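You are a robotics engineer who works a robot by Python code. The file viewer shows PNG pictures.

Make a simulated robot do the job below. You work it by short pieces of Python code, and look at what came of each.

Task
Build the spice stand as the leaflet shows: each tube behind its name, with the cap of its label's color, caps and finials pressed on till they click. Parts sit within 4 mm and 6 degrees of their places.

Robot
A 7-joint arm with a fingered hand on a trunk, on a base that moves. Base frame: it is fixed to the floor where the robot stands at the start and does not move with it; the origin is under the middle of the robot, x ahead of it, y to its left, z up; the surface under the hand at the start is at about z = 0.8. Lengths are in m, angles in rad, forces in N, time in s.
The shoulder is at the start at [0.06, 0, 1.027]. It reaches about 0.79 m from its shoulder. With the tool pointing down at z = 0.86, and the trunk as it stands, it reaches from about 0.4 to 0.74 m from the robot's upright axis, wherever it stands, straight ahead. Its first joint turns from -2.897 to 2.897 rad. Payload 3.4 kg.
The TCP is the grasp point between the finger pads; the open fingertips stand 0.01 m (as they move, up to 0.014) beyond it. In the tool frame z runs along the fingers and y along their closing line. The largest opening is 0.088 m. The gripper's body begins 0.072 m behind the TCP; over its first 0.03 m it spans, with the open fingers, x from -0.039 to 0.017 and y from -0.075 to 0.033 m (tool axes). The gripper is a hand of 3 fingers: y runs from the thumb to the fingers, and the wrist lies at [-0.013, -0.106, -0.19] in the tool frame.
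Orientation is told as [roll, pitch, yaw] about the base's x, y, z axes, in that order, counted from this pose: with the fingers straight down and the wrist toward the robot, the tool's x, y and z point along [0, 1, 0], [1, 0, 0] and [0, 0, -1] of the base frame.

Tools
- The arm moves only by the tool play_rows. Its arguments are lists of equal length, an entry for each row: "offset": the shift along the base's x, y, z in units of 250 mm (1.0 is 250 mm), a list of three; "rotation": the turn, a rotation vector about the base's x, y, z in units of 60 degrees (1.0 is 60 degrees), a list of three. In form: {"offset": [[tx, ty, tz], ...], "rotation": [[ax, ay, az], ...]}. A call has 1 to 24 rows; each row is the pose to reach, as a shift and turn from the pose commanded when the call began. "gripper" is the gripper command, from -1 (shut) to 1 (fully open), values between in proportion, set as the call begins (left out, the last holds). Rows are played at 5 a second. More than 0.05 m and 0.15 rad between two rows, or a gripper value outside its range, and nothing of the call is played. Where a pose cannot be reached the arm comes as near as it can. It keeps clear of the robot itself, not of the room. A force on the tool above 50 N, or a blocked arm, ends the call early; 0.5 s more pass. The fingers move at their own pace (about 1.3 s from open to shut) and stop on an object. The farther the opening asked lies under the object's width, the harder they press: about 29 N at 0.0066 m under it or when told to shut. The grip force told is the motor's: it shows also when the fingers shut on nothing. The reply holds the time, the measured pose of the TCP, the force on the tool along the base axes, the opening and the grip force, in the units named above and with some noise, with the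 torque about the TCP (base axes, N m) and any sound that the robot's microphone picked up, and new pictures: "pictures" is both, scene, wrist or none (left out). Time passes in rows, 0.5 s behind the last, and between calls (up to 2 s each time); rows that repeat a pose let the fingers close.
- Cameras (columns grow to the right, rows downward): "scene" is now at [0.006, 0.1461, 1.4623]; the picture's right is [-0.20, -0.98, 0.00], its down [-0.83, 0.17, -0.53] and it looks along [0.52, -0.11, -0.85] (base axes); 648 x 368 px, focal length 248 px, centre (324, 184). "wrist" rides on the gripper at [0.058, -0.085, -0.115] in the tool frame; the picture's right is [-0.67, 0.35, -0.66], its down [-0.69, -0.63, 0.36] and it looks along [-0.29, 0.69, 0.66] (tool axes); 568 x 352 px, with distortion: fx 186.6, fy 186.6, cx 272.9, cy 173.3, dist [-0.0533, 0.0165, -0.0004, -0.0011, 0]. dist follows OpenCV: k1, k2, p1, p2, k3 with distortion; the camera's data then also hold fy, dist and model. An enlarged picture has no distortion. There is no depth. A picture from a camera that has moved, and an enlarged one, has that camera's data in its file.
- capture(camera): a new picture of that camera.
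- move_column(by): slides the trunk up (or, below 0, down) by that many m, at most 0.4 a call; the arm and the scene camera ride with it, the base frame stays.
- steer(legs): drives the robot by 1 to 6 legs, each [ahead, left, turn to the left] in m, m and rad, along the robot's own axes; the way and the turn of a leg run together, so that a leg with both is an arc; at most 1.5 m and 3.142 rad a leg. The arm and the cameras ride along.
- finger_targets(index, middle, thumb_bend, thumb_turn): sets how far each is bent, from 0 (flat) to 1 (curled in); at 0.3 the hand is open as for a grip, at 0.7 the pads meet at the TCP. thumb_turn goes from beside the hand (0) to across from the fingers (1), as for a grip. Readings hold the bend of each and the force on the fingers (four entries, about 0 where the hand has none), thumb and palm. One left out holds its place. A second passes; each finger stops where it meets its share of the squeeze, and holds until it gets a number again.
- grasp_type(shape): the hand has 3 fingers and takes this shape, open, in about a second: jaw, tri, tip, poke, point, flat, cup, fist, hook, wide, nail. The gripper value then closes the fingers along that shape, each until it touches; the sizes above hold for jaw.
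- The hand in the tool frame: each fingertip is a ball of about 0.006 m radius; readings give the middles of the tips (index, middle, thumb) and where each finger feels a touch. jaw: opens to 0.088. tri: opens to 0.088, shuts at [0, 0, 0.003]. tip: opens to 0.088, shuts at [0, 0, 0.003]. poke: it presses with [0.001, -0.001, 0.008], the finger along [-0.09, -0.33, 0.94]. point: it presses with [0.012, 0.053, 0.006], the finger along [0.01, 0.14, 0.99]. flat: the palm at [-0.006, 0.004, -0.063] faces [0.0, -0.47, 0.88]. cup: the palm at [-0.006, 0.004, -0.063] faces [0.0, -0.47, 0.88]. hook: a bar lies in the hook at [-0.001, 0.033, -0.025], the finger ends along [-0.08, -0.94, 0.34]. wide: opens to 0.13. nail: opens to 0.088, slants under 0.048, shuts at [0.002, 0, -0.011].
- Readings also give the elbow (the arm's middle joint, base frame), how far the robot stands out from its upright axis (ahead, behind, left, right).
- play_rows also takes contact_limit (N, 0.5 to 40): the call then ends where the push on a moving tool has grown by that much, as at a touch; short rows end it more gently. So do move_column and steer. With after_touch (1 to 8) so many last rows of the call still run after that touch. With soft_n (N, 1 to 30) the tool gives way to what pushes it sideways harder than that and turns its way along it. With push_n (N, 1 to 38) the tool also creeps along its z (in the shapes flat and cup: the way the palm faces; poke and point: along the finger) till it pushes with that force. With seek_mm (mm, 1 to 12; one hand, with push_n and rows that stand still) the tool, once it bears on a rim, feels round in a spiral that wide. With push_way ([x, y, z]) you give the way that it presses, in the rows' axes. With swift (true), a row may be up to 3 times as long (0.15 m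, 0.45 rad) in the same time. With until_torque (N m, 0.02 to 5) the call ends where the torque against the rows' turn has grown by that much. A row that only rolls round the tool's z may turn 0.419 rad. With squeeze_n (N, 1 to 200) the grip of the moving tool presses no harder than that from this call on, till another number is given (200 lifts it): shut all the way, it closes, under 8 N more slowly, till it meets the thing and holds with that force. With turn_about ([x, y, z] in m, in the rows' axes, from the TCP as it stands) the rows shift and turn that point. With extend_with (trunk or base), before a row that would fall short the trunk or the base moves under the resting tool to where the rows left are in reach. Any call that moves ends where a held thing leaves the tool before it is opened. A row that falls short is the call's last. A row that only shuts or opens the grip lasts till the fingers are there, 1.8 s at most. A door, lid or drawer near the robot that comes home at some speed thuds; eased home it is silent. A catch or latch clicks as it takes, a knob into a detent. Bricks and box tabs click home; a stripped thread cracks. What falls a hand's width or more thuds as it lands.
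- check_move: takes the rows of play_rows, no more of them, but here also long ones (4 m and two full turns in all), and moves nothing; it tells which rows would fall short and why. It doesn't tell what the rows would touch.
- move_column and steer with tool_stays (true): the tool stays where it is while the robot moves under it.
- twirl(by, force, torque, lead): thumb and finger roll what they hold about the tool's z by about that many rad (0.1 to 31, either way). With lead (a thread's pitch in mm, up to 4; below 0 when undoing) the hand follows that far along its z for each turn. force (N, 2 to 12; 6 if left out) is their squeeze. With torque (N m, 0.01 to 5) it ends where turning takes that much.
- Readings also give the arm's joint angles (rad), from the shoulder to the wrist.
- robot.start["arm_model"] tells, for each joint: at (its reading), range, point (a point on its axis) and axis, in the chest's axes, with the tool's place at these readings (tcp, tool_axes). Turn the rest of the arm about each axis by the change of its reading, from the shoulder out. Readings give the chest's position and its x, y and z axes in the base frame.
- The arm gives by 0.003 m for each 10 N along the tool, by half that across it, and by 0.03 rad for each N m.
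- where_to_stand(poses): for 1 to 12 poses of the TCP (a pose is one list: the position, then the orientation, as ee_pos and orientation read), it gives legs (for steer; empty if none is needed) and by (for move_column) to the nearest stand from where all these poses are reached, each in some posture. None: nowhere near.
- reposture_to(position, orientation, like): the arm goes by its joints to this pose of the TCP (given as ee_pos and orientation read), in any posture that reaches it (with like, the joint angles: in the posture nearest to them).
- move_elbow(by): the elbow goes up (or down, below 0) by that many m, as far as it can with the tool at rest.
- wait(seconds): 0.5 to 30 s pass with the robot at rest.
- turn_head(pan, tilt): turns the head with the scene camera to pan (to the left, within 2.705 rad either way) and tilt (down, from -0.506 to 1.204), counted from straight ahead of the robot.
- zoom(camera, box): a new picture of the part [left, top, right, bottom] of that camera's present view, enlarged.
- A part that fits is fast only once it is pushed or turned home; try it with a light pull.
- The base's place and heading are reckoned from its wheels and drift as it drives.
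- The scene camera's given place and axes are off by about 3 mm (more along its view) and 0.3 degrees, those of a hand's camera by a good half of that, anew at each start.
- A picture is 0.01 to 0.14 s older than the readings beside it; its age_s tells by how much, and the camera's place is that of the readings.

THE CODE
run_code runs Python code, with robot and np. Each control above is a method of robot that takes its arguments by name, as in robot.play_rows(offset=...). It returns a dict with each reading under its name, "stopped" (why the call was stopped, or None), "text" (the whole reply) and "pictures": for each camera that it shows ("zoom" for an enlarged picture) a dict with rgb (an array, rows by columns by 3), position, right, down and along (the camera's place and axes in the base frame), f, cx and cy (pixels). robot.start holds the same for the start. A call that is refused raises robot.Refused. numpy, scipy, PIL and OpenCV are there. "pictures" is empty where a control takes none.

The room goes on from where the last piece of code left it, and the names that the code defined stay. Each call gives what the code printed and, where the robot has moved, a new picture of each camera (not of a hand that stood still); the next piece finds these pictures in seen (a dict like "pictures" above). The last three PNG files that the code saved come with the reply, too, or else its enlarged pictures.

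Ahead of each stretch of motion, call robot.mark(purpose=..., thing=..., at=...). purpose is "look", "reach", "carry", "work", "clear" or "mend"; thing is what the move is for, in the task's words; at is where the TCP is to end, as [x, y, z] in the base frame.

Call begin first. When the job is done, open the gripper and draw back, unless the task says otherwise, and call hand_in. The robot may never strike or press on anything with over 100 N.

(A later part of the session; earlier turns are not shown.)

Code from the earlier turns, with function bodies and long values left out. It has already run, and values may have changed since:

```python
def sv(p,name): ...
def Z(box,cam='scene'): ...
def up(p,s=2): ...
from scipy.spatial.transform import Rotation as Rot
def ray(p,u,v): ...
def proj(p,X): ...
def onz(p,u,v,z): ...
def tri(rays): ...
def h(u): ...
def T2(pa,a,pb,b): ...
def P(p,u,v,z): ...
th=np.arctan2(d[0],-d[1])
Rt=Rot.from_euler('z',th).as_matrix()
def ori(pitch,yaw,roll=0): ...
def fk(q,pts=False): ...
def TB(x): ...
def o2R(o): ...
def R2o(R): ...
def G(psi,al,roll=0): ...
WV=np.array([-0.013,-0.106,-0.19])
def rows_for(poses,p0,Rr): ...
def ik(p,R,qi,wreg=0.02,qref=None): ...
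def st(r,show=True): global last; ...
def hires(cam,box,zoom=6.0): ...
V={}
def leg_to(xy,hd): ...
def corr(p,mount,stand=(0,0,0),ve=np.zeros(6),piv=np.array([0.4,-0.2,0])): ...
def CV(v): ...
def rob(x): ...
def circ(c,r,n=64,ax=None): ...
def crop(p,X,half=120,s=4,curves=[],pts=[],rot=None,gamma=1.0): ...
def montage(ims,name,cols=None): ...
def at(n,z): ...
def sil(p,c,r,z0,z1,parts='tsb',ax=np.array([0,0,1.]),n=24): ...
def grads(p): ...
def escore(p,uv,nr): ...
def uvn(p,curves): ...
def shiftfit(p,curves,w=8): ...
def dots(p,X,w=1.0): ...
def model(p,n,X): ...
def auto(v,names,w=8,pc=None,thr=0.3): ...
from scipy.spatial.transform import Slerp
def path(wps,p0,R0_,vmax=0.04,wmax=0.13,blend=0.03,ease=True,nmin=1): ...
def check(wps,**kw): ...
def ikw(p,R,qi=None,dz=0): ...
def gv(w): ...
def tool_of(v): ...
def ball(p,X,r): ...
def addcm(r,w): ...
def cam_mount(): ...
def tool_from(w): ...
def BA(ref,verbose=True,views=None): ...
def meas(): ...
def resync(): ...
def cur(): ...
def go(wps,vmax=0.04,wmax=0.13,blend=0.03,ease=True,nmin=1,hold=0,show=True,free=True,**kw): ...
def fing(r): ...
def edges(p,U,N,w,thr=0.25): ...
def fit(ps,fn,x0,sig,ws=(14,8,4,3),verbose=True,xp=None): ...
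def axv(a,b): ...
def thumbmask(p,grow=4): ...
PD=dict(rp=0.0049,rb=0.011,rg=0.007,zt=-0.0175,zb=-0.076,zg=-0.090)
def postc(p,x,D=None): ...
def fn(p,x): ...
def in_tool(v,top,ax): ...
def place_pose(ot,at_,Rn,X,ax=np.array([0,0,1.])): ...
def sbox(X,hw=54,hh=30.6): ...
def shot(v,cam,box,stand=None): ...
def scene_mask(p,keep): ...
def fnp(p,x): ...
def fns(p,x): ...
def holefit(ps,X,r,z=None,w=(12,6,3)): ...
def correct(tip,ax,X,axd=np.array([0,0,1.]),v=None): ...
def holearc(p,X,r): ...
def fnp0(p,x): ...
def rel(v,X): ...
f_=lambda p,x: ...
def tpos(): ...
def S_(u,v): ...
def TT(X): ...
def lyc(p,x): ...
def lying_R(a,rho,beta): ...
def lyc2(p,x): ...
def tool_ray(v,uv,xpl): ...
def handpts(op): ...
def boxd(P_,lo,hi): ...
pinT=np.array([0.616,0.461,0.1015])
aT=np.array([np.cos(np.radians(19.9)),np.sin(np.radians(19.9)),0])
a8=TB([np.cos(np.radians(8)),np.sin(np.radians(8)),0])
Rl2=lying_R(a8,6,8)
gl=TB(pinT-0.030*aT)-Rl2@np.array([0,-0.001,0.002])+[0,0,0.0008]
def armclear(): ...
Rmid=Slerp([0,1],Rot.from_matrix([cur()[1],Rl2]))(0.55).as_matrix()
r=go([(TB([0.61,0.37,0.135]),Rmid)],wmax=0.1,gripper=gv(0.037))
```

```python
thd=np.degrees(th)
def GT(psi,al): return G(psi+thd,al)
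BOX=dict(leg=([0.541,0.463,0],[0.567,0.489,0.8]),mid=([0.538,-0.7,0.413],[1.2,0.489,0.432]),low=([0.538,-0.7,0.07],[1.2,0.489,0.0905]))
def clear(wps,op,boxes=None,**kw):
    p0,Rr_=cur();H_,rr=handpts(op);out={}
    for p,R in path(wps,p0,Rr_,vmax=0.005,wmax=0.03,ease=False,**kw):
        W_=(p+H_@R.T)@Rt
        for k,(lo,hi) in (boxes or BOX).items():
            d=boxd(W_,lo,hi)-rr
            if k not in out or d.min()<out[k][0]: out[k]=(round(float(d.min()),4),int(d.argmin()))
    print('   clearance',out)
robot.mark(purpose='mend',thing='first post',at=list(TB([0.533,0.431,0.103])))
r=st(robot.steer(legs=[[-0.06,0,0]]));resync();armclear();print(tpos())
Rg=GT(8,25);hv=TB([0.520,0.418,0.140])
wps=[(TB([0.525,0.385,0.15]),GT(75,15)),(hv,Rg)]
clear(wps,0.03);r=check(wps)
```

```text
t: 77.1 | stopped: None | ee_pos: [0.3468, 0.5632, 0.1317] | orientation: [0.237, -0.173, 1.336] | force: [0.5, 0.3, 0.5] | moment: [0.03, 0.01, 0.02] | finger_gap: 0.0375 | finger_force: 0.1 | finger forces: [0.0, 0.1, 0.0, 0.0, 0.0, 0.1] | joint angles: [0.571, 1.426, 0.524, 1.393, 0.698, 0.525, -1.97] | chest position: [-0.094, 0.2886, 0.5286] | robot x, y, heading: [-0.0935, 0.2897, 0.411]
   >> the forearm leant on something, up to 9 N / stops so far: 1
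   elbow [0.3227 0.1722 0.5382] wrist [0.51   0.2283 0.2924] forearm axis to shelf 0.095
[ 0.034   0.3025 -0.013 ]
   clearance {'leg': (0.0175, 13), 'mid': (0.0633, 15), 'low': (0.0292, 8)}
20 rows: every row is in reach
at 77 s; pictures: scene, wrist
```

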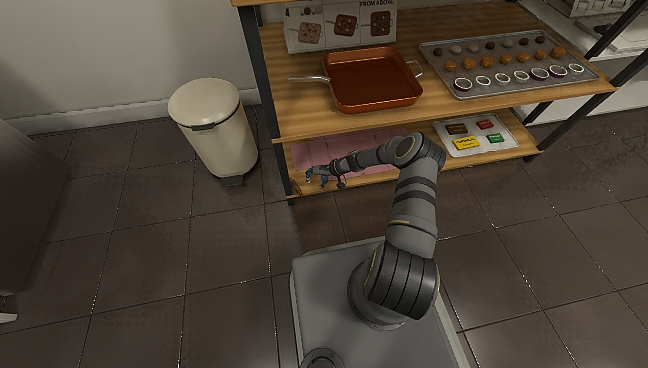

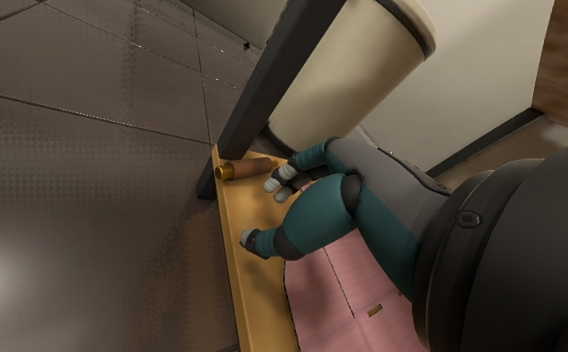

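```python
def endarc(p,c,r,z,ax,sgn,n=14):
    a=sil(p,c,r,z,z,'t',ax,n)[0];b=sil(p,c,r,z,z,'b',ax,n)[0];m=np.array(c)+ax*z
    d=proj(p,m+ax*sgn*0.001)[0]-proj(p,m)[0]
    return [a if (proj(p,a[n//2])[0]-proj(p,b[n//2])[0])@d>0 else b]
def ly3(p,x):
    ax=np.array([np.cos(x[3]),np.sin(x[3]),x[4]]);ax/=np.linalg.norm(ax);c=np.array(x[:3])
    return sil(p,c,PD['rp'],-0.013,-0.0015,'s',ax,10)+sil(p,c,PD['rb'],PD['zb']+0.002,PD['zt']-0.002,'s',ax,24)+endarc(p,c,PD['rp']-0.0008,-0.0003,ax,1,10)+sil(p,c,PD['rg'],PD['zg']+0.001,PD['zb']-0.002,'s',ax,10)+endarc(p,c,PD['rg']-0.0002,PD['zg'],ax,-1)+endarc(p,c,PD['rb']-0.0003,PD['zt'],ax,1)
pw=shot('w18','wrist',[195,135,289,194]);ps=shot('s18','scene',[255,150,363,211])
xl=fit([pw,ps],ly3,np.r_[TB(pinT),th+np.radians(19.9),0],[.005]*3+[.03,.01],ws=(24,16,10,6,3));a_l=np.array([np.cos(xl[3]),np.sin(xl[3]),0]);print(TT(xl[:3]),np.degrees(xl[3]-th),xl[4],TT(xl[:3]+a_l*PD['zg']))
leg=[TB([x_,y_,z_]) for x_,y_,z_ in [(.541,.463,.2),(.541,.463,.0905),(.541,.489,.0905),(.541,.489,.2)]]
montage([crop(pw,xl[:3]-0.05*a_l,(280,200),1.6,ly3(pw,xl)+[np.array(leg)]),crop(ps,xl[:3]-0.05*a_l,(100,80),4,ly3(ps,xl)+[np.array(leg)])],'a.png')
```

```text
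fit n [118, 126] inl 207 med 0.36 sig [0.0002 0.0003 0.0003 0.0033 0.005 ]
[0.6132 0.462  0.1029] 20.22783142397898 -0.005938550145549496 [0.5267 0.4301 0.1029]
at 77 s; pictures: a.png
```

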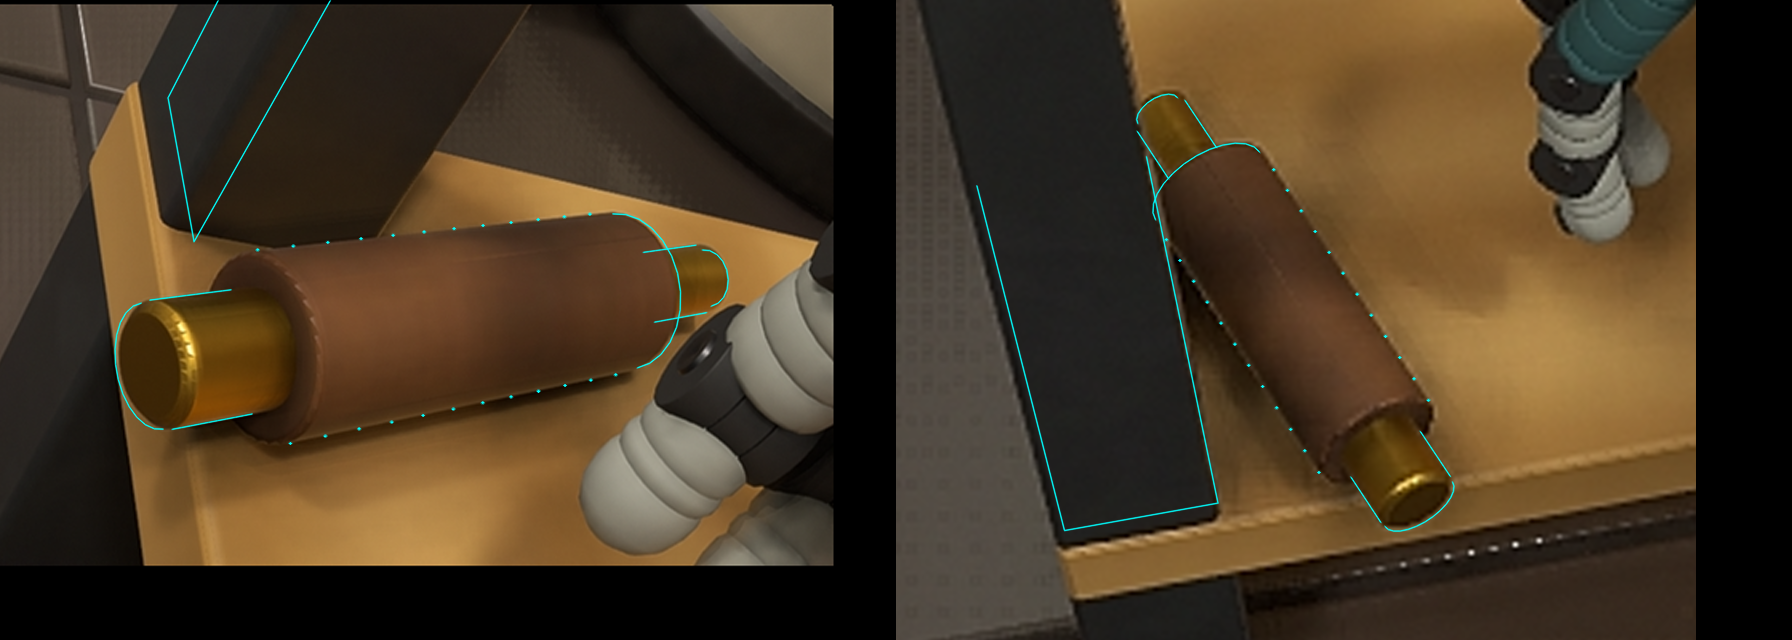

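```python
BOX=dict(leg=([0.537,0.463,0],[0.564,0.489,0.8]),mid=([0.534,-0.7,0.413],[1.2,0.489,0.432]),low=([0.534,-0.7,0.07],[1.2,0.489,0.0915]))
Rg=GT(8,25);mid_t=np.array([0.0025,-0.001,0.0024])
gpeg=xl[:3]-0.0862*a_l-Rg@mid_t;print(TT(gpeg))
hv=gpeg+TB([-0.006,-0.004,0.025])
wps=[(TB([0.515,0.385,0.148]),GT(75,15)),(hv+TB([-0.005,-0.01,0.008]),GT(20,25)),(hv,Rg)]
clear(wps+[(gpeg,Rg)],0.028)
r=go(wps,wmax=0.11,vmax=0.02,gripper=gv(0.028));armclear();fing(r)
pw=shot('w19','wrist',[190,140,340,300]);ps=shot('s19','scene',[255,150,363,211])
montage([crop(pw,xl[:3]-0.06*a_l,(400,400),1.1,ly3(pw,xl)),crop(ps,xl[:3]-0.05*a_l,(100,100),4,ly3(ps,xl))],'a.png')
```

```text
[0.5292 0.4308 0.104 ]
   clearance {'leg': (0.0077, 8), 'mid': (0.0624, 15), 'low': (0.0035, 1)}
t: 82.1 | stopped: None | ee_pos: [0.3008, 0.6026, 0.1278] | orientation: [0.436, -0.003, -1.009] | force: [-0.2, -0.4, -0.4] | moment: [0.0, 0.01, -0.01] | finger_gap: 0.0287 | finger_force: 0.2 | finger forces: [0.1, 0.0, 0.1, 0.0, 0.0, 0.0] | joint angles: [0.253, 1.773, 1.026, 1.559, 0.82, -1.616, -0.009] | chest position: [-0.0922, 0.2889, 0.5298] | robot x, y, heading: [-0.0933, 0.2897, 0.411]
   >> joints allow a turn about the tool's z of: [3.491, -6.283] / stops so far: 1
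   meas-cmd mm [-0.6 -1.  -0. ] deg [-0.16 -0.07 -0.12]
   elbow [0.3432 0.2607 0.4607] wrist [0.4163 0.5183 0.2942] forearm axis to shelf 0.159
   tips [[0.0053, 0.02, 0.0033], [-0.0086, 0.0191, 0.0028], [0.0003, -0.0211, 0.0014]] bend [0.57, 0.57, 0.56, 1.0]
at 82 s; pictures: scene, wrist, a.png
```

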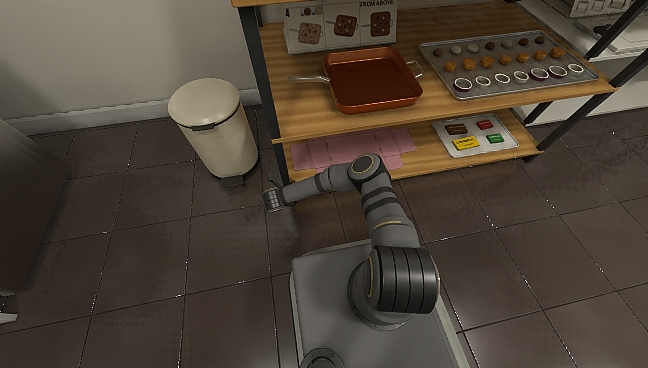

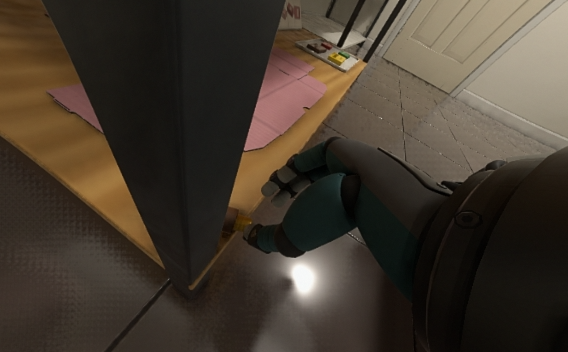

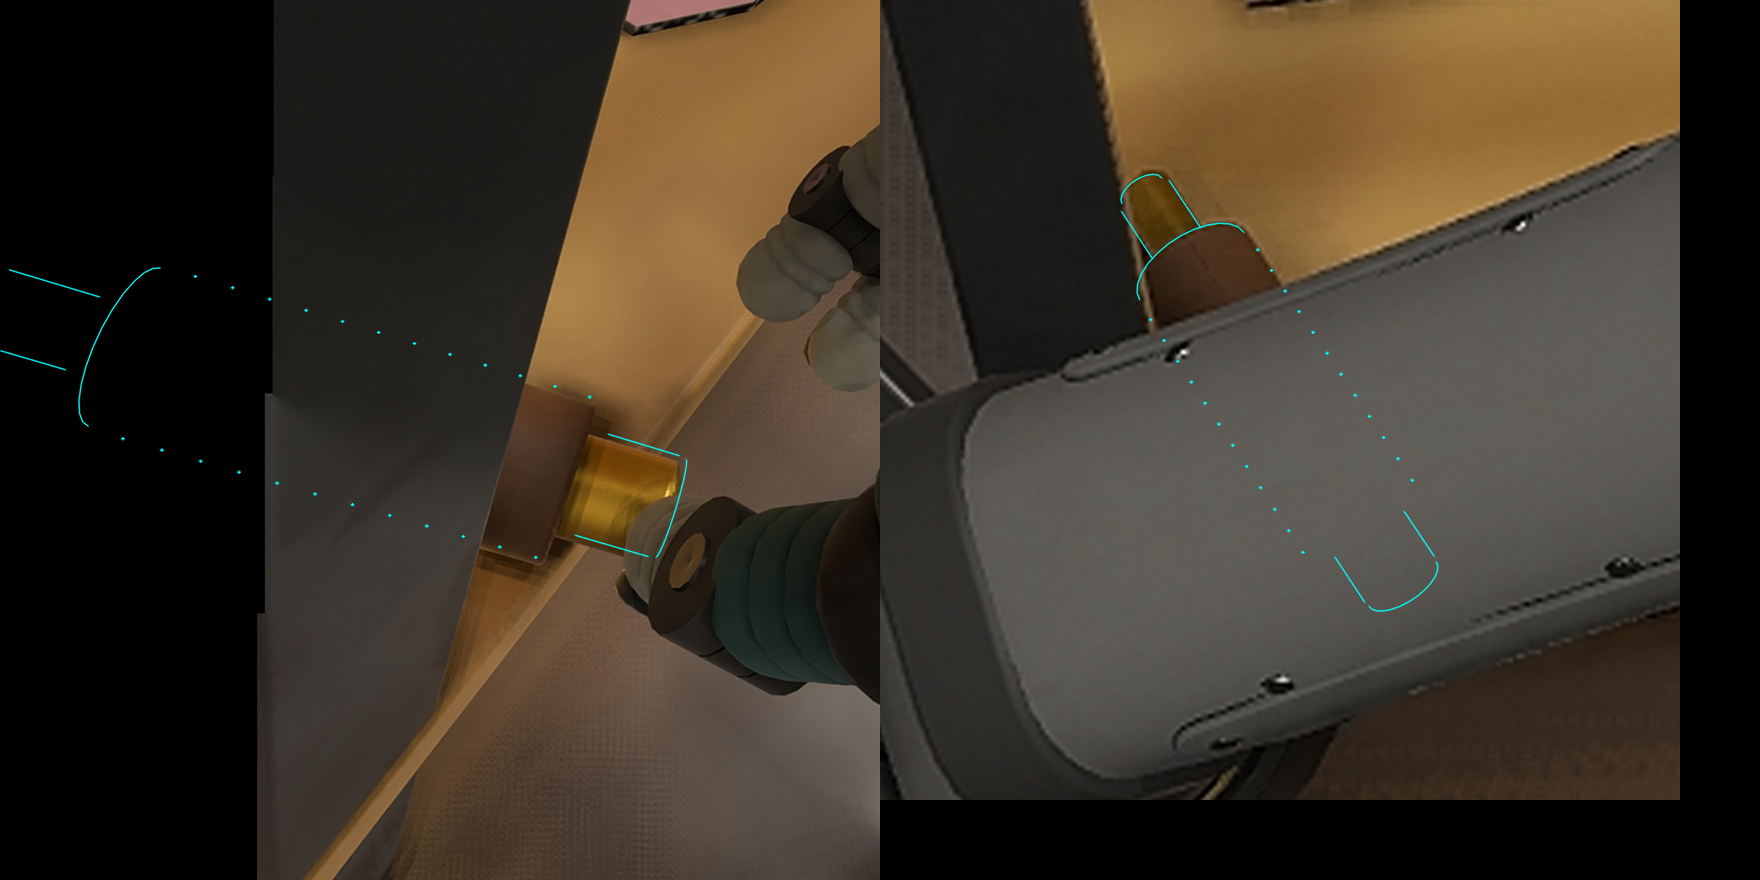

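```python
pw=shot('w19','wrist',[195,190,289,249])
def pegc(p,x):
    c=np.array(x[:3]);ax=a_l
    return sil(p,c,PD['rb'],PD['zb']+0.001,PD['zb']+0.007,'s',ax,8)+sil(p,c,PD['rg'],PD['zg']+0.004,PD['zb']-0.001,'s',ax,8)+endarc(p,c,PD['rb']-0.0003,PD['zb'],ax,-1,20)
xp=fit([pw],pegc,xl[:3],[.003,.003,.001],ws=(14,8,4,3));print(TT(xp),TT(xl[:3]),TT(rel('w19',xp)))
montage([crop(pw,xl[:3]-0.08*a_l,(200,160),3,pegc(pw,xp)+endarc(pw,xp,PD['rg'],PD['zg'],a_l,-1),gamma=0.7)],'a.png')
```

```text
fit n [51] inl 43 med 0.34 sig [0.0004 0.0004 0.0011]
[0.6137 0.4626 0.102 ] [0.6132 0.462  0.1029] [0.6141 0.4624 0.1008]
at 82 s; pictures: a.png
```

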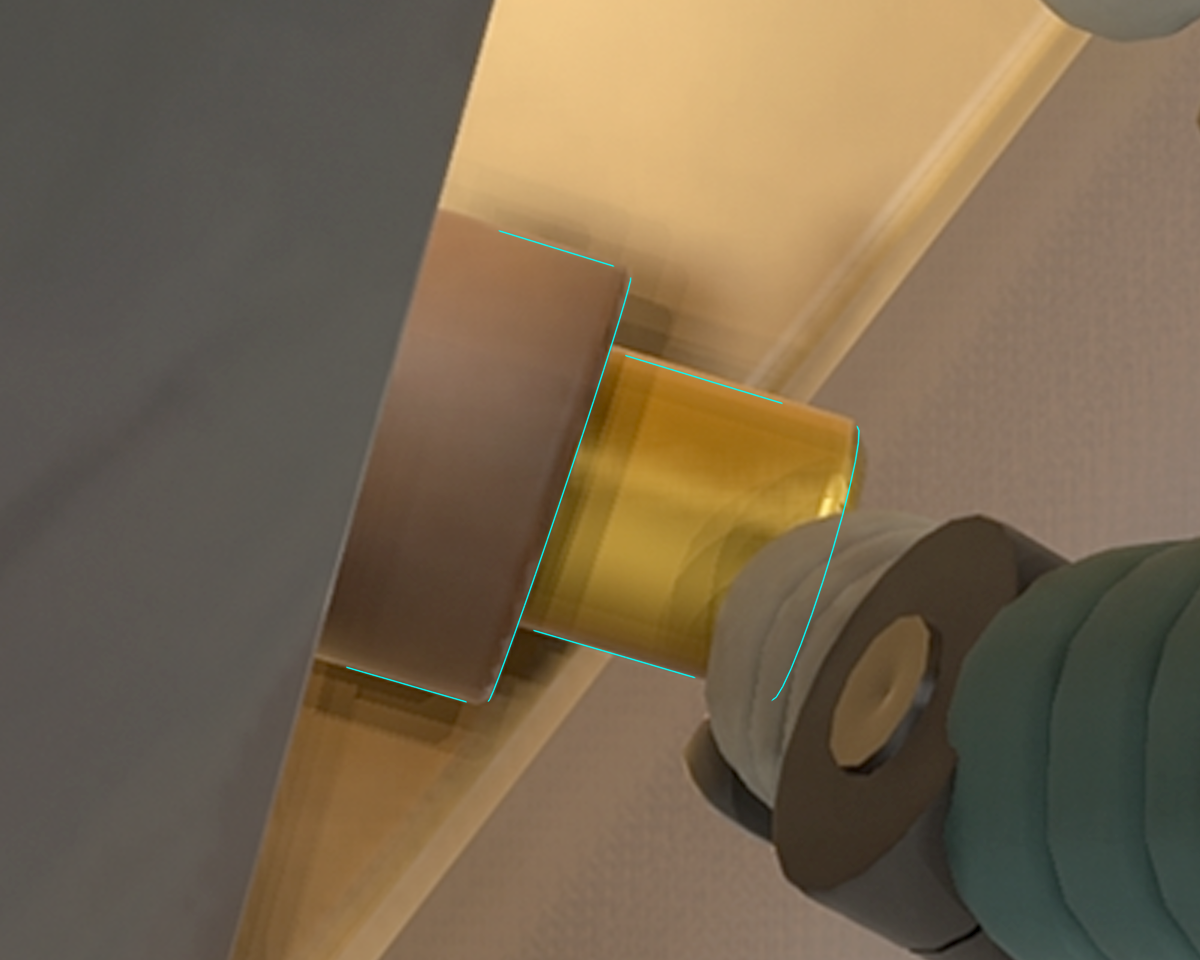

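```python
top=rel('w19',xp);top[2]=0.1015
gpeg=top-0.0860*a_l-Rg@mid_t;print(TT(gpeg))
r=go([(gpeg+TB([-0.001,0,0.012]),Rg),(gpeg,Rg)],vmax=0.006,contact_limit=3,blend=0.004);armclear()
if not r['stopped']:
    r=go([cur()],gripper=-1,squeeze_n=5,free=False);fing(r)
pw=shot('w20','wrist',[215,170,309,229])
montage([crop(pw,top-0.08*a_l,(240,170),2.5,pegc(pw,xp),gamma=0.7)],'a.png')
```

```text
[0.5303 0.4312 0.1026]
t: 83.9 | stopped: None | ee_pos: [0.3049, 0.6114, 0.104] | orientation: [0.436, -0.003, -1.007] | force: [0.6, 1.0, 0.2] | moment: [0.0, -0.03, 0.01] | finger_gap: 0.0287 | finger_force: 0.0 | finger forces: [0.0, 0.1, 0.1, 0.1, 0.1, 0.0] | joint angles: [0.18, 1.81, 0.988, 1.436, 0.831, -1.546, -0.007] | chest position: [-0.0922, 0.2889, 0.5298] | robot x, y, heading: [-0.0933, 0.2898, 0.411]
   >> joints allow a turn about the tool's z of: [3.491, -6.283] / stops so far: 1
   meas-cmd mm [-0.5  0.1  0.9] deg [-0.16 -0.06  0.  ]
   elbow [0.3458 0.2832 0.4492] wrist [0.4235 0.5244 0.2704] forearm axis to shelf 0.162
t: 85.8 | stopped: None | ee_pos: [0.3049, 0.6114, 0.1039] | orientation: [0.436, -0.002, -1.007] | force: [-0.2, 0.7, 0.4] | moment: [-0.01, -0.02, -0.02] | finger_gap: 0.0071 | finger_force: 3.4 | finger forces: [3.0, 0.5, 0.1, 0.0, 3.1, 0.0] | joint angles: [0.18, 1.81, 0.986, 1.435, 0.833, -1.545, -0.005] | chest position: [-0.0922, 0.2889, 0.5298] | robot x, y, heading: [-0.0933, 0.2898, 0.411]
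   >> mean force: [0.12, 0.0, -0.05] / touch: [[0.0037, 0.0055, 0.0026], [-0.0049, 0.0033, 0.0052], [0.0006, -0.0081, 0.0032]] / joints allow a turn about the tool's z of: [3.491, -6.283] / stops so far: 1
   meas-cmd mm [-0.3  0.1  0.5] deg [-0.07 -0.01 -0.01]
   tips [[0.0045, 0.0092, 0.0045], [-0.0103, 0.0048, 0.0027], [-0.0005, -0.013, 0.0021]] bend [0.67, 0.7, 0.64, 1.0]
at 86 s; pictures: scene, wrist, a.png
```

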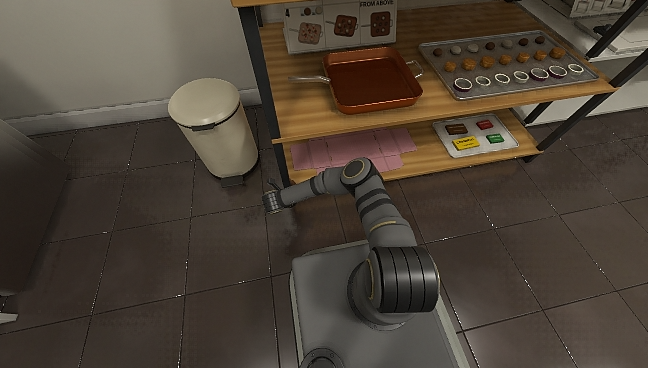

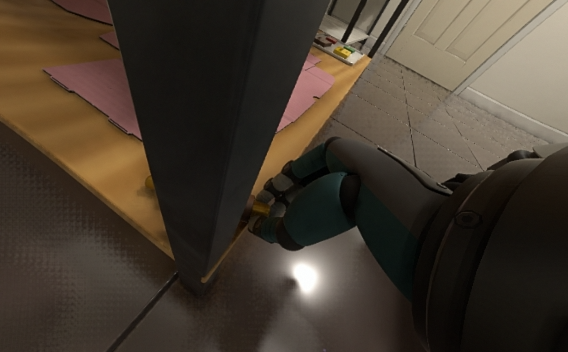

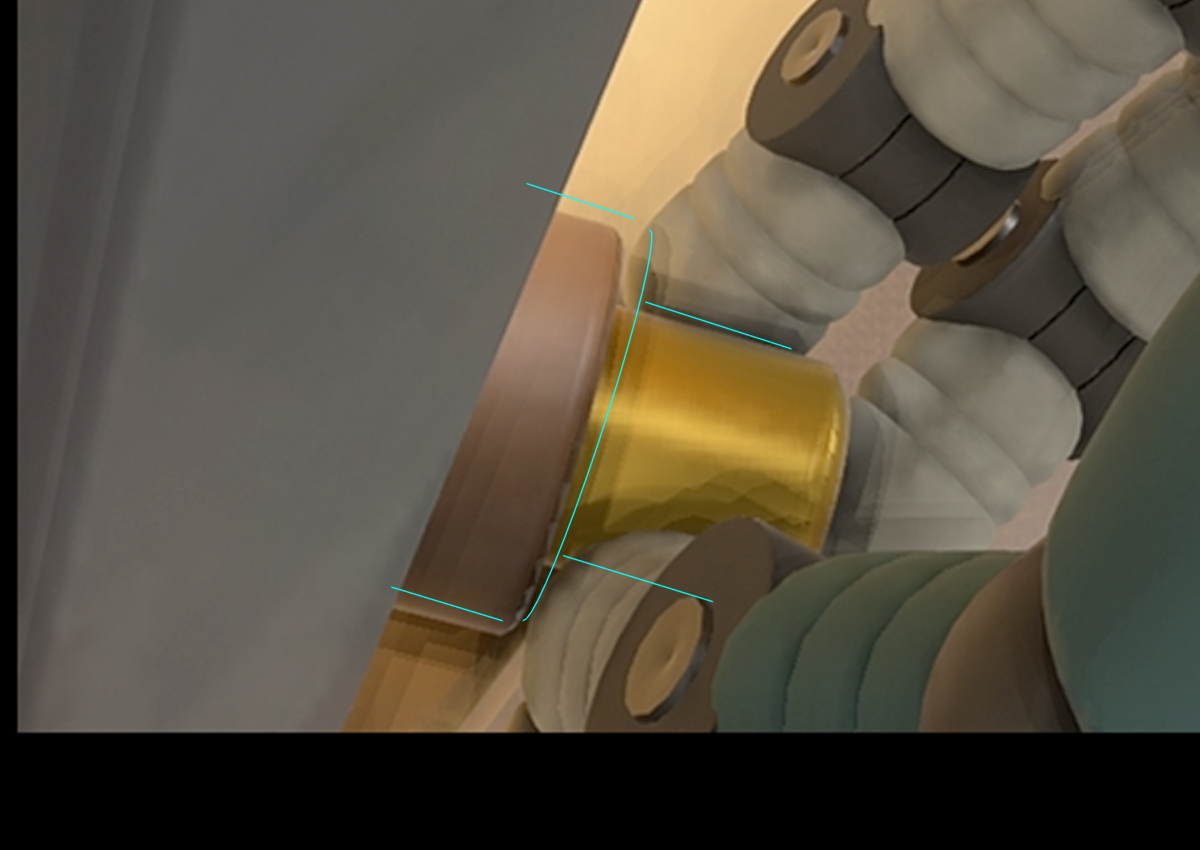

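```python
print('flap',[TT(onz(CV('s14'),*uv,0.094)) for uv in [(483,502),(495,565),(530,572)]])
p0,Rr_=cur();z_=p0[2]+0.002
wps=[(np.r_[TB([0.534,0.405,0])[:2],z_],GT(20,25)),(np.r_[TB([0.560,0.378,0])[:2],z_],GT(45,25)),(np.r_[TB([0.585,0.372,0])[:2],z_-0.001],GT(72,25))]
clear(wps,0.012,blend=0.01)
r=go(wps,vmax=0.009,wmax=0.09,blend=0.01);armclear();fing(r)
pw=shot('w21','wrist',[130,130,320,260]);ps=shot('s21','scene',[255,150,363,211])
a_e=TB([np.cos(np.radians(84)),np.sin(np.radians(84)),0]);x0=np.r_[cur()[0]+cur()[1]@mid_t+0.087*a_e,np.arctan2(a_e[1],a_e[0]),0]
montage([crop(pw,x0[:3]-0.05*a_e,(480,380),1.0,ly3(pw,x0)),crop(ps,x0[:3]-0.05*a_e,(110,95),4,ly3(ps,x0))],'a.png')
```

```text
flap [array([0.6455, 0.3434, 0.094 ]), array([0.5889, 0.3455, 0.094 ]), array([0.5778, 0.3218, 0.094 ])]
   clearance {'leg': (0.0107, 13), 'mid': (0.1025, 15), 'low': (-0.0011, 1)}
t: 89.4 | stopped: None | ee_pos: [0.3811, 0.58, 0.1033] | orientation: [0.434, 0.001, 0.11] | force: [0.6, 0.0, -0.5] | moment: [0.01, -0.01, -0.03] | finger_gap: 0.0068 | finger_force: 4.5 | finger forces: [4.5, 0.1, 0.0, 0.1, 4.4, 0.0] | joint angles: [0.539, 1.487, 0.627, 1.625, 0.143, -0.518, -0.356] | chest position: [-0.0931, 0.2887, 0.5255] | robot x, y, heading: [-0.0933, 0.2898, 0.411]
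   >> touch: [[0.0032, 0.0039, 0.0028], -, [0.0021, -0.0074, 0.0037]] / joints allow a turn about the tool's z of: [1.92, -0.698] / stops so far: 1
   meas-cmd mm [ 0.7  0.  -0.6] deg [-0.12  0.05  0.04]
   elbow [0.3282 0.1807 0.5217] wrist [0.457  0.3173 0.2703] forearm axis to shelf 0.137
   tips [[0.0045, 0.0092, 0.0045], [-0.0102, 0.0041, 0.0018], [0.0009, -0.0124, 0.0018]] bend [0.66, 0.71, 0.64, 1.0]
at 89 s; pictures: scene, wrist, a.png
```

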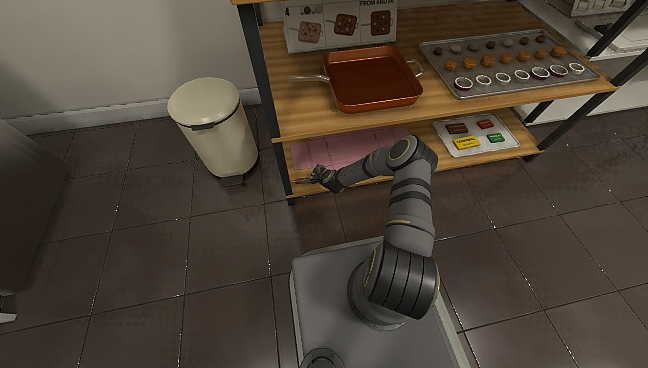

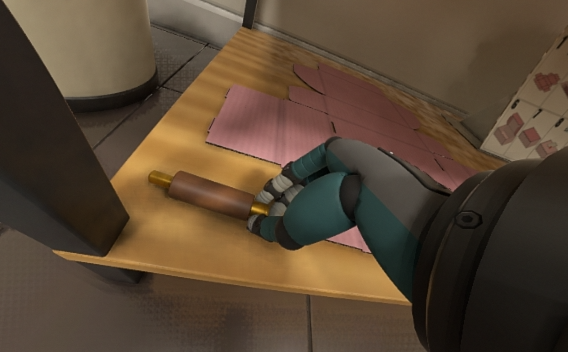

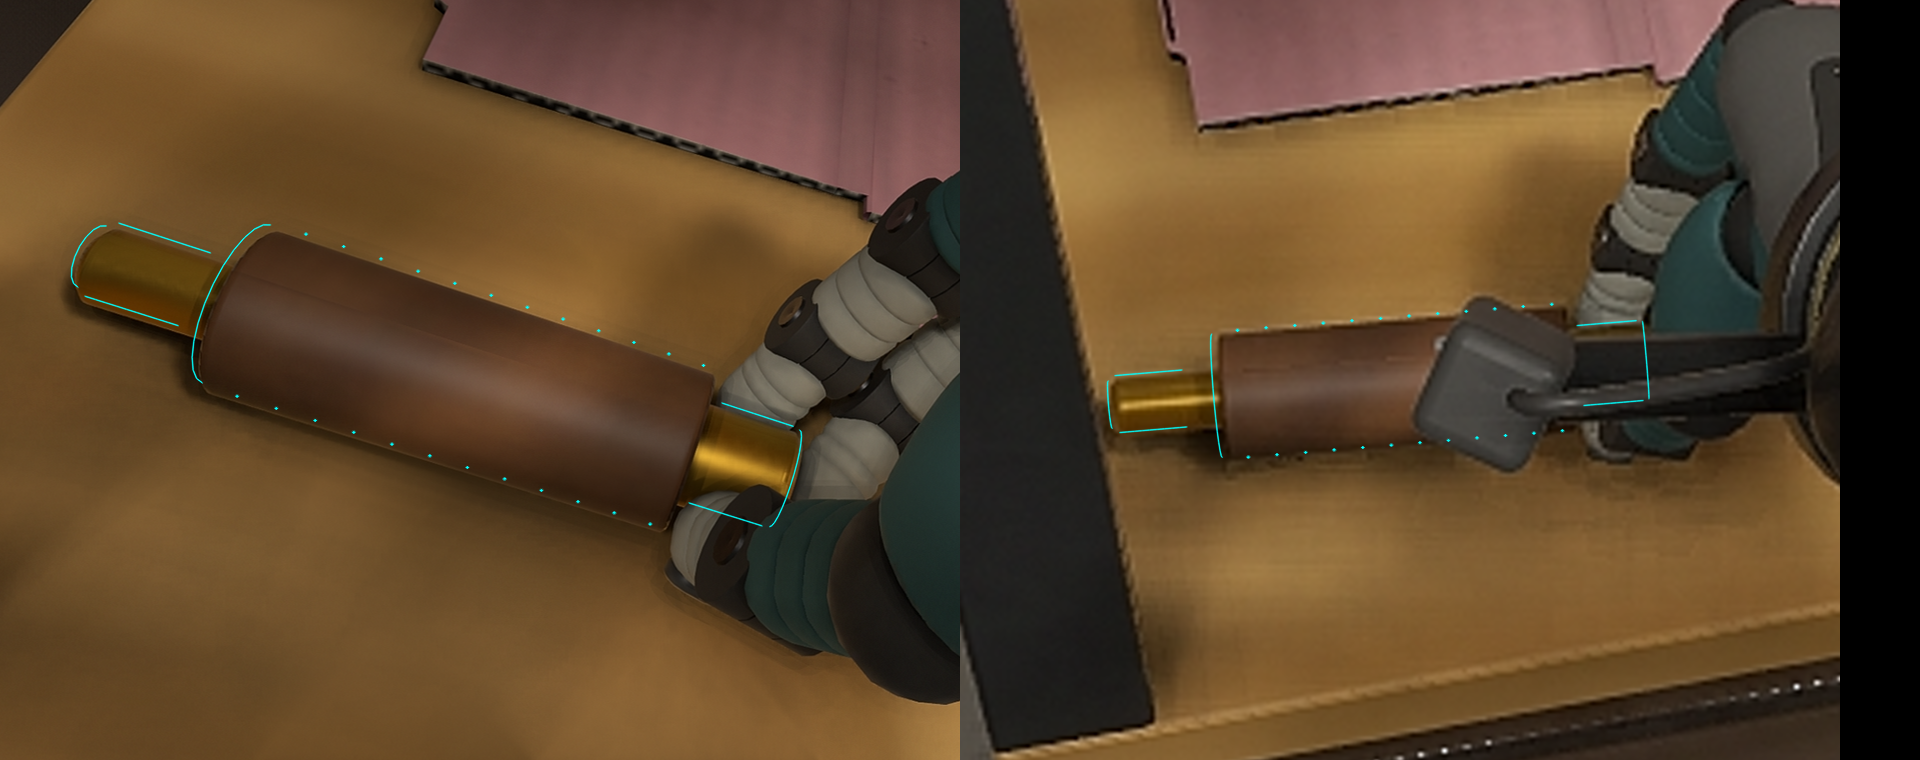

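```python
p0,Rr_=cur()
r=go([(np.r_[TB([0.603,0.370,0])[:2],p0[2]-0.0003],GT(84,25))],vmax=0.009,wmax=0.09)
r=go([cur()],gripper=gv(0.038),free=False);armclear()
pw=shot('w22','wrist',[130,130,320,260]);ps=shot('s22','scene',[255,150,363,211])
a_e=TB([np.cos(np.radians(96)),np.sin(np.radians(96)),0]);x0=np.r_[cur()[0]+cur()[1]@mid_t+0.086*a_e-[0,0,0.001],np.arctan2(a_e[1],a_e[0]),0]
xl=fit([pw],ly3,x0,[.005]*3+[.05,.005],ws=(24,16,10,6,3));a_l=np.array([np.cos(xl[3]),np.sin(xl[3]),0]);print(TT(xl[:3]),np.degrees(xl[3]-th),xl[4],TT(rel('w22',xl[:3])))
montage([crop(pw,x0[:3]-0.05*a_e,(480,380),1.0,ly3(pw,xl)),crop(ps,x0[:3]-0.05*a_e,(110,95),4,ly3(ps,xl))],'a.png')
```

```text
t: 90.8 | stopped: None | ee_pos: [0.3975, 0.5858, 0.1038] | orientation: [0.437, 0.002, 0.324] | force: [-0.2, -0.2, -0.1] | moment: [0.04, 0.02, 0.01] | finger_gap: 0.0068 | finger_force: 5.4 | finger forces: [4.5, 0.1, 0.0, 0.0, 4.4, 0.1] | joint angles: [0.572, 1.529, 0.653, 1.473, -0.037, -0.255, -0.401] | chest position: [-0.0931, 0.2887, 0.5255] | robot x, y, heading: [-0.0933, 0.2898, 0.411]
   >> touch: [[0.0035, 0.0052, 0.0024], -, [0.0017, -0.0077, 0.0023]] / joints allow a turn about the tool's z of: [0.524, -1.222] / stops so far: 1
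   meas-cmd mm [0.1 0.1 0.6] deg [0.01 0.13 0.24]
t: 92.8 | stopped: None | ee_pos: [0.3974, 0.5853, 0.1038] | orientation: [0.439, -0.001, 0.321] | force: [0.2, 0.3, 2.2] | moment: [0.01, -0.04, -0.02] | finger_gap: 0.0398 | finger_force: 0.0 | finger forces: [0.0, 1.7, 0.1, 0.0, 0.1, 0.0] | joint angles: [0.574, 1.527, 0.654, 1.473, -0.037, -0.255, -0.401] | chest position: [-0.0932, 0.2887, 0.5255] | robot x, y, heading: [-0.0933, 0.2898, 0.411]
   >> mean force: [-0.2, -0.17, 0.45] / touch: [-, [-0.0119, 0.027, 0.0105], -] / joints allow a turn about the tool's z of: [0.524, -1.222] / stops so far: 1
   meas-cmd mm [ 0.2 -0.3  0.8] deg [ 0.11 -0.02  0.06]
   elbow [0.3228 0.1732 0.509 ] wrist [0.4879 0.2888 0.2702] forearm axis to shelf 0.122
   fit n [124] inl 105 med 0.32 sig [0.0002 0.0002 0.0004 0.0059 0.0099]
[0.5916 0.4588 0.1028] 97.01456316335023 0.016100204717673185 [0.5915 0.4595 0.1014]
at 93 s; pictures: scene, wrist, a.png
```

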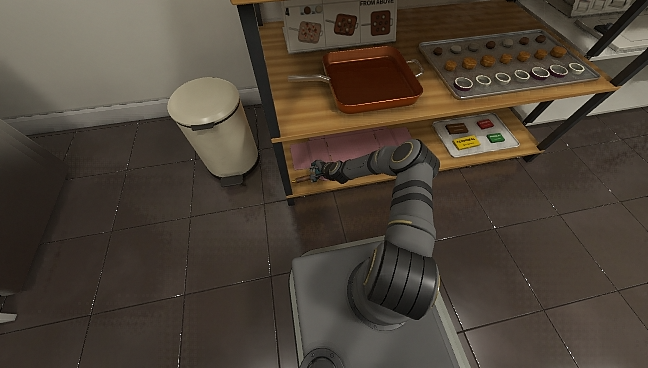

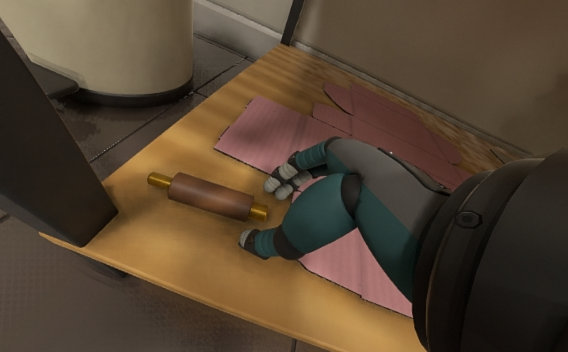

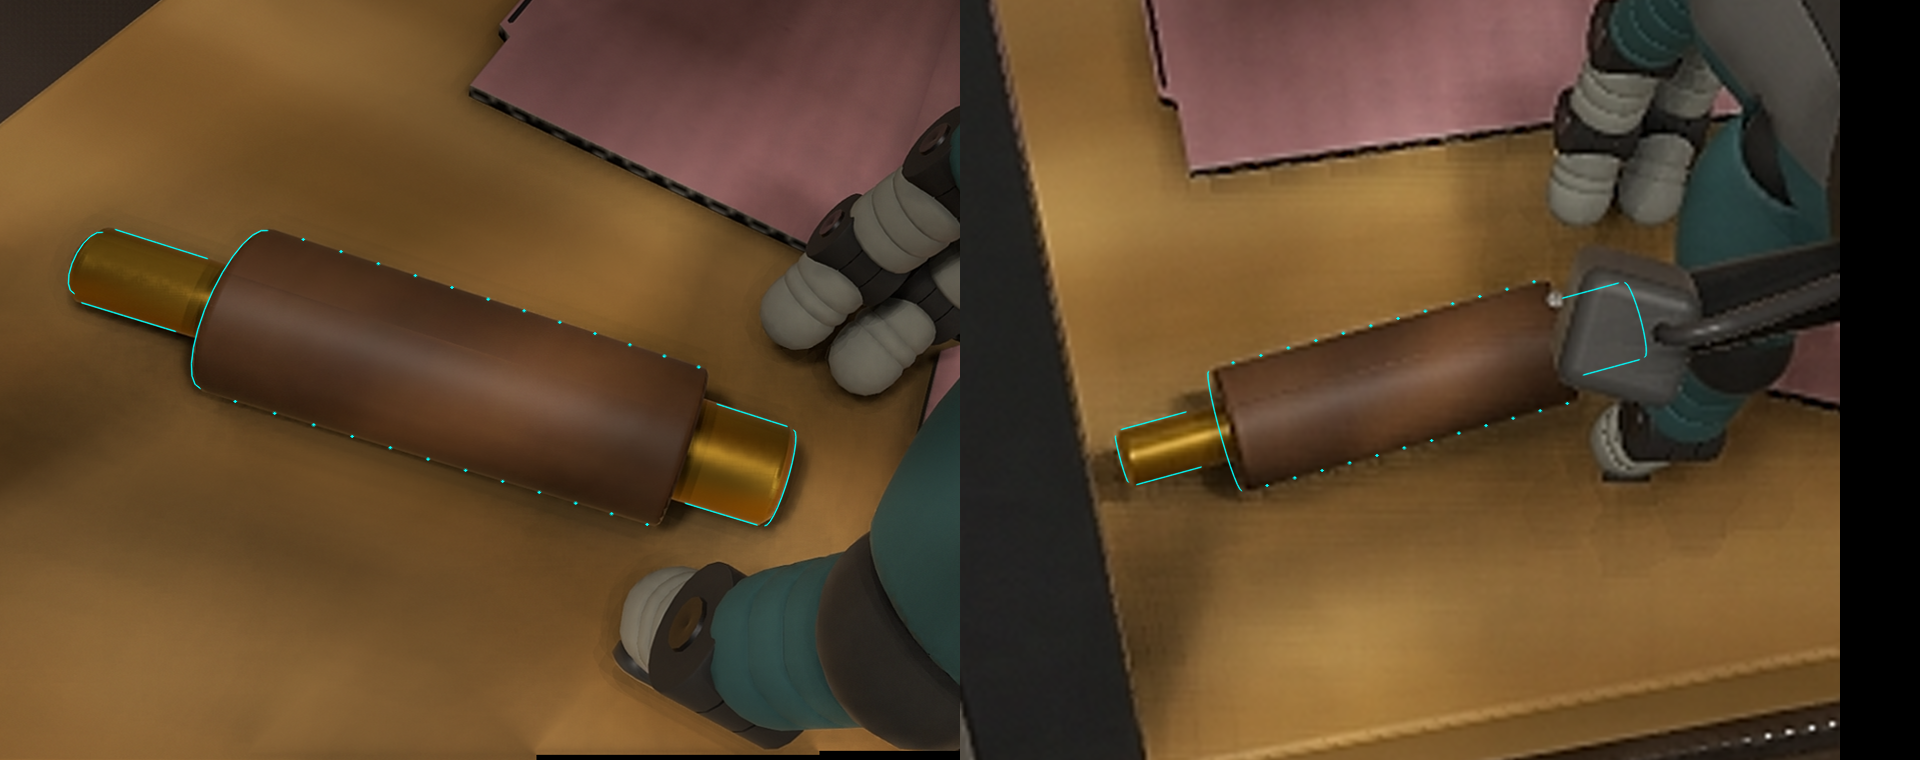

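```python
top=rel('w22',xl[:3]);top[2]=0.1010
Rl3=lying_R(-a_l,3,-6);print(Rt.T@Rl3)
gb=top-0.035*a_l-Rl3@np.array([0,-0.0018,0.0022]);print(TT(gb))
p0,Rr_=cur()
wps=[(p0+[0,0,0.006],Rr_),(gb+[0,0,0.005]-0.006*a_l,Rl3),(gb,Rl3)]
clear(wps,0.04,blend=0.004)
r=go(wps,vmax=0.008,wmax=0.06,blend=0.004);armclear()
pw=shot('w23','wrist',[200,150,340,290])
f4=lambda p,x:(lambda c:c[:2]+[c[2][-8:],c[3][-8:],c[4],c[-1]])(ly3(p,x))
x4=fit([pw],f4,np.r_[xl[:4],0],[.003]*3+[.02,.005],ws=(14,10,6,3));t_,a_=in_tool('w23',x4[:3],np.array([np.cos(x4[3]),np.sin(x4[3]),x4[4]]));print('axis at x=0',t_-a_*t_[0]/a_[0],a_,t_)
montage([crop(pw,cur()[0],(400,380),1.2,f4(pw,x4))],'a.png')
```

```text
[[-0.116   0.9912  0.0644]
 [ 0.9877  0.122  -0.0974]
 [-0.1044  0.0523 -0.9932]]
[0.5974 0.4252 0.1033]
   clearance {'leg': (0.0048, 14), 'mid': (0.0699, 15), 'low': (0.0004, 8)}
t: 95.9 | stopped: None | ee_pos: [0.3688, 0.633, 0.1029] | orientation: [-0.103, -0.051, 0.546] | force: [0.6, 0.7, 0.8] | moment: [0.0, -0.02, -0.04] | finger_gap: 0.0386 | finger_force: 0.0 | finger forces: [0.1, 0.0, 0.0, 0.0, 0.0, 0.0] | joint angles: [-0.162, 1.312, 0.168, 1.47, 0.646, -0.429, -0.712] | chest position: [-0.0924, 0.2899, 0.5284] | robot x, y, heading: [-0.0933, 0.2897, 0.411]
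   >> joints allow a turn about the tool's z of: [1.396, -1.571] / stops so far: 1
   meas-cmd mm [-0.6 -0.8  0.8] deg [0.04 0.11 0.01]
   elbow [0.3512 0.3457 0.5624] wrist [0.4811 0.4177 0.2876] forearm axis to shelf 0.105
   fit n [12] inl 11 med 0.09 sig [0.0018 0.0028 0.001  0.0198 0.005 ]
axis at x=0 [ 0.     -0.0012  0.0022] [ 0.9947  0.0067 -0.1027] [ 0.0349 -0.001  -0.0014]
at 96 s; pictures: scene, wrist, a.png
```

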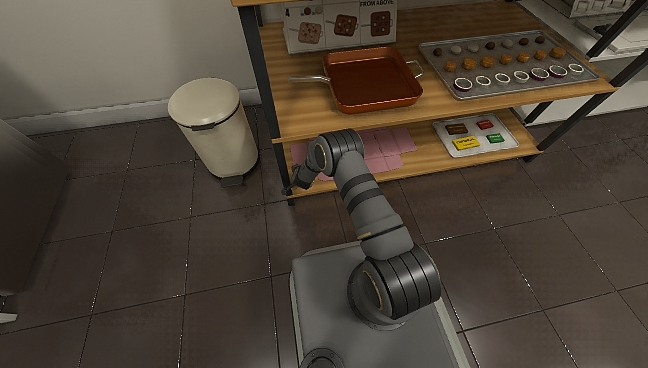

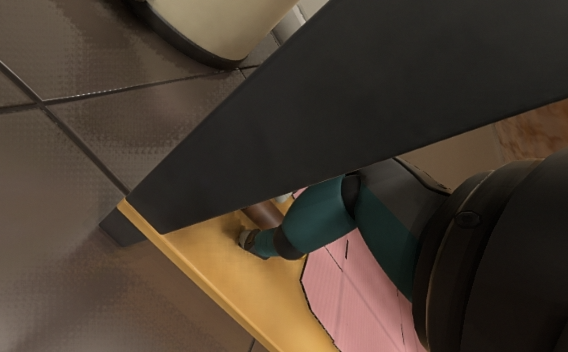

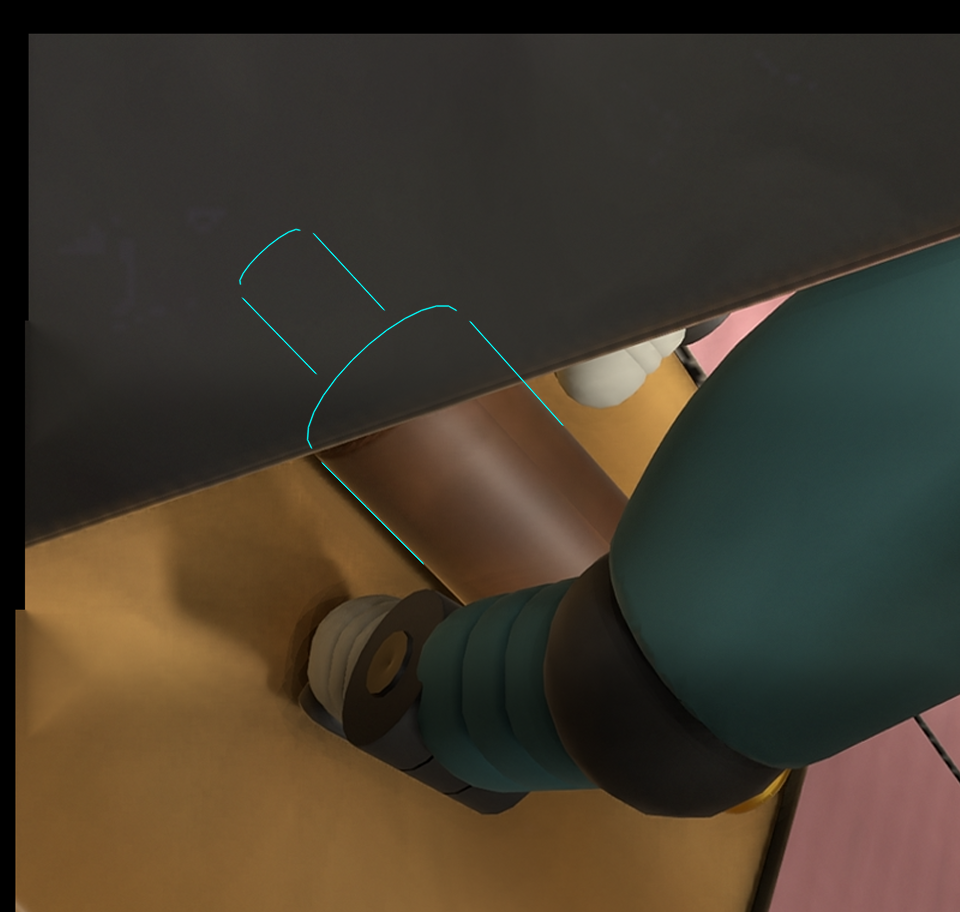

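```python
r=go([cur()],gripper=-1,squeeze_n=6,free=False);fing(r)
ff=r['finger forces']
if min(ff[0],ff[1],ff[4])>0.8 and 0.014<r['finger_gap']<0.021:
    p0,Rr_=cur()
    wps=[(p0+TB([0,-0.006,0.02]),Rr_),(p0+TB([-0.03,-0.04,0.03]),Rr_),(TB([0.47,0.375,0.15]),Rr_)]
    clear(wps,0.02,blend=0.015)
    robot.mark(purpose='mend',thing='first post',at=list(wps[-1][0]))
    r=go(wps,vmax=0.02,blend=0.015);fing(r);armclear()
    pw=thumbmask(shot('w24','wrist',[225,165,345,300]))
    def heldfit(v,pw,top_t,ax_t,fn,ws=(20,14,8,4,3)):
        p,R=tool_from(V[v]);a0=R@ax_t;Rq=Rot.align_vectors([a0],[[0,0,1]])[0].as_matrix()
        pl=dict(pw,position=Rq.T@pw['position'],right=Rq.T@pw['right'],down=Rq.T@pw['down'],along=Rq.T@pw['along'])
        x=fit([pl],fn,np.r_[Rq.T@(p+R@top_t),0,0],[.004]*3+[.1,.1],ws=ws)
        t_,a_=in_tool(v,Rq@x[:3],Rq@axv(x[3],x[4]));print('   axis at x=0',t_-a_*t_[0]/a_[0],a_,'top',t_)
        return t_,a_,[c@Rq.T for c in fn(pl,x)]
    top_t,ax_t,cs=heldfit('w24',pw,t_,a_,fnp)
    montage([crop(pw,cur()[0]-0.02*(cur()[1]@ax_t),(330,330),1.4,cs)],'a.png')
```

```text
t: 97.3 | stopped: None | ee_pos: [0.3687, 0.6332, 0.1027] | orientation: [-0.103, -0.051, 0.546] | force: [-0.5, -0.1, 0.7] | moment: [0.0, -0.03, -0.01] | finger_gap: 0.0192 | finger_force: 5.7 | finger forces: [3.2, 1.9, 0.0, 0.0, 5.1, 0.0] | joint angles: [-0.162, 1.314, 0.168, 1.468, 0.644, -0.429, -0.71] | chest position: [-0.0924, 0.2899, 0.5284] | robot x, y, heading: [-0.0933, 0.2898, 0.411]
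   >> mean force: [0.31, -0.01, -0.02] / touch: [[0.0047, 0.0104, 0.0029], [-0.0081, 0.0102, 0.0026], [-0.0005, -0.0113, 0.0035]] / joints allow a turn about the tool's z of: [1.396, -1.571] / stops so far: 1
   meas-cmd mm [-0.5 -0.4  0.4] deg [0.04 0.08 0.01]
   tips [[0.0051, 0.0141, 0.0027], [-0.0086, 0.0155, 0.0029], [0.0, -0.0157, 0.0015]] bend [0.63, 0.62, 0.61, 1.0]
   clearance {'leg': (0.0064, 14), 'mid': (0.0582, 15), 'low': (0.0059, 8)}
t: 99.8 | stopped: None | ee_pos: [0.275, 0.5368, 0.1502] | orientation: [-0.104, -0.052, 0.546] | force: [-0.4, 1.3, -0.7] | moment: [0.03, 0.04, 0.01] | finger_gap: 0.0158 | finger_force: 5.5 | finger forces: [3.2, 1.8, 0.1, 0.1, 5.1, 0.0] | joint angles: [0.072, 1.016, 0.284, 2.164, 0.335, -0.773, -0.504] | chest position: [-0.0946, 0.2883, 0.5283] | robot x, y, heading: [-0.0933, 0.2898, 0.411]
   >> touch: [[0.0051, 0.0108, 0.003], [-0.0088, 0.0105, 0.003], [0.0002, -0.0111, 0.0038]] / joints allow a turn about the tool's z of: [5.76, -4.014] / stops so far: 1
   meas-cmd mm [2.  1.9 0.5] deg [ 0.06  0.   -0.02]
   tips [[0.0051, 0.0147, 0.0027], [-0.0086, 0.0155, 0.0029], [-0.0003, -0.0159, 0.0027]] bend [0.62, 0.62, 0.64, 1.0]
   elbow [0.3336 0.2922 0.6373] wrist [0.3558 0.3688 0.3348] forearm axis to shelf 0.187
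   fit n [92] inl 76 med 0.41 sig [0.0002 0.0008 0.0003 0.002  0.0076]
   axis at x=0 [ 0.     -0.0012  0.0015] [ 0.9833  0.0021 -0.1822] top [ 0.0346 -0.0011 -0.0049]
at 100 s; pictures: scene, wrist, a.png
```

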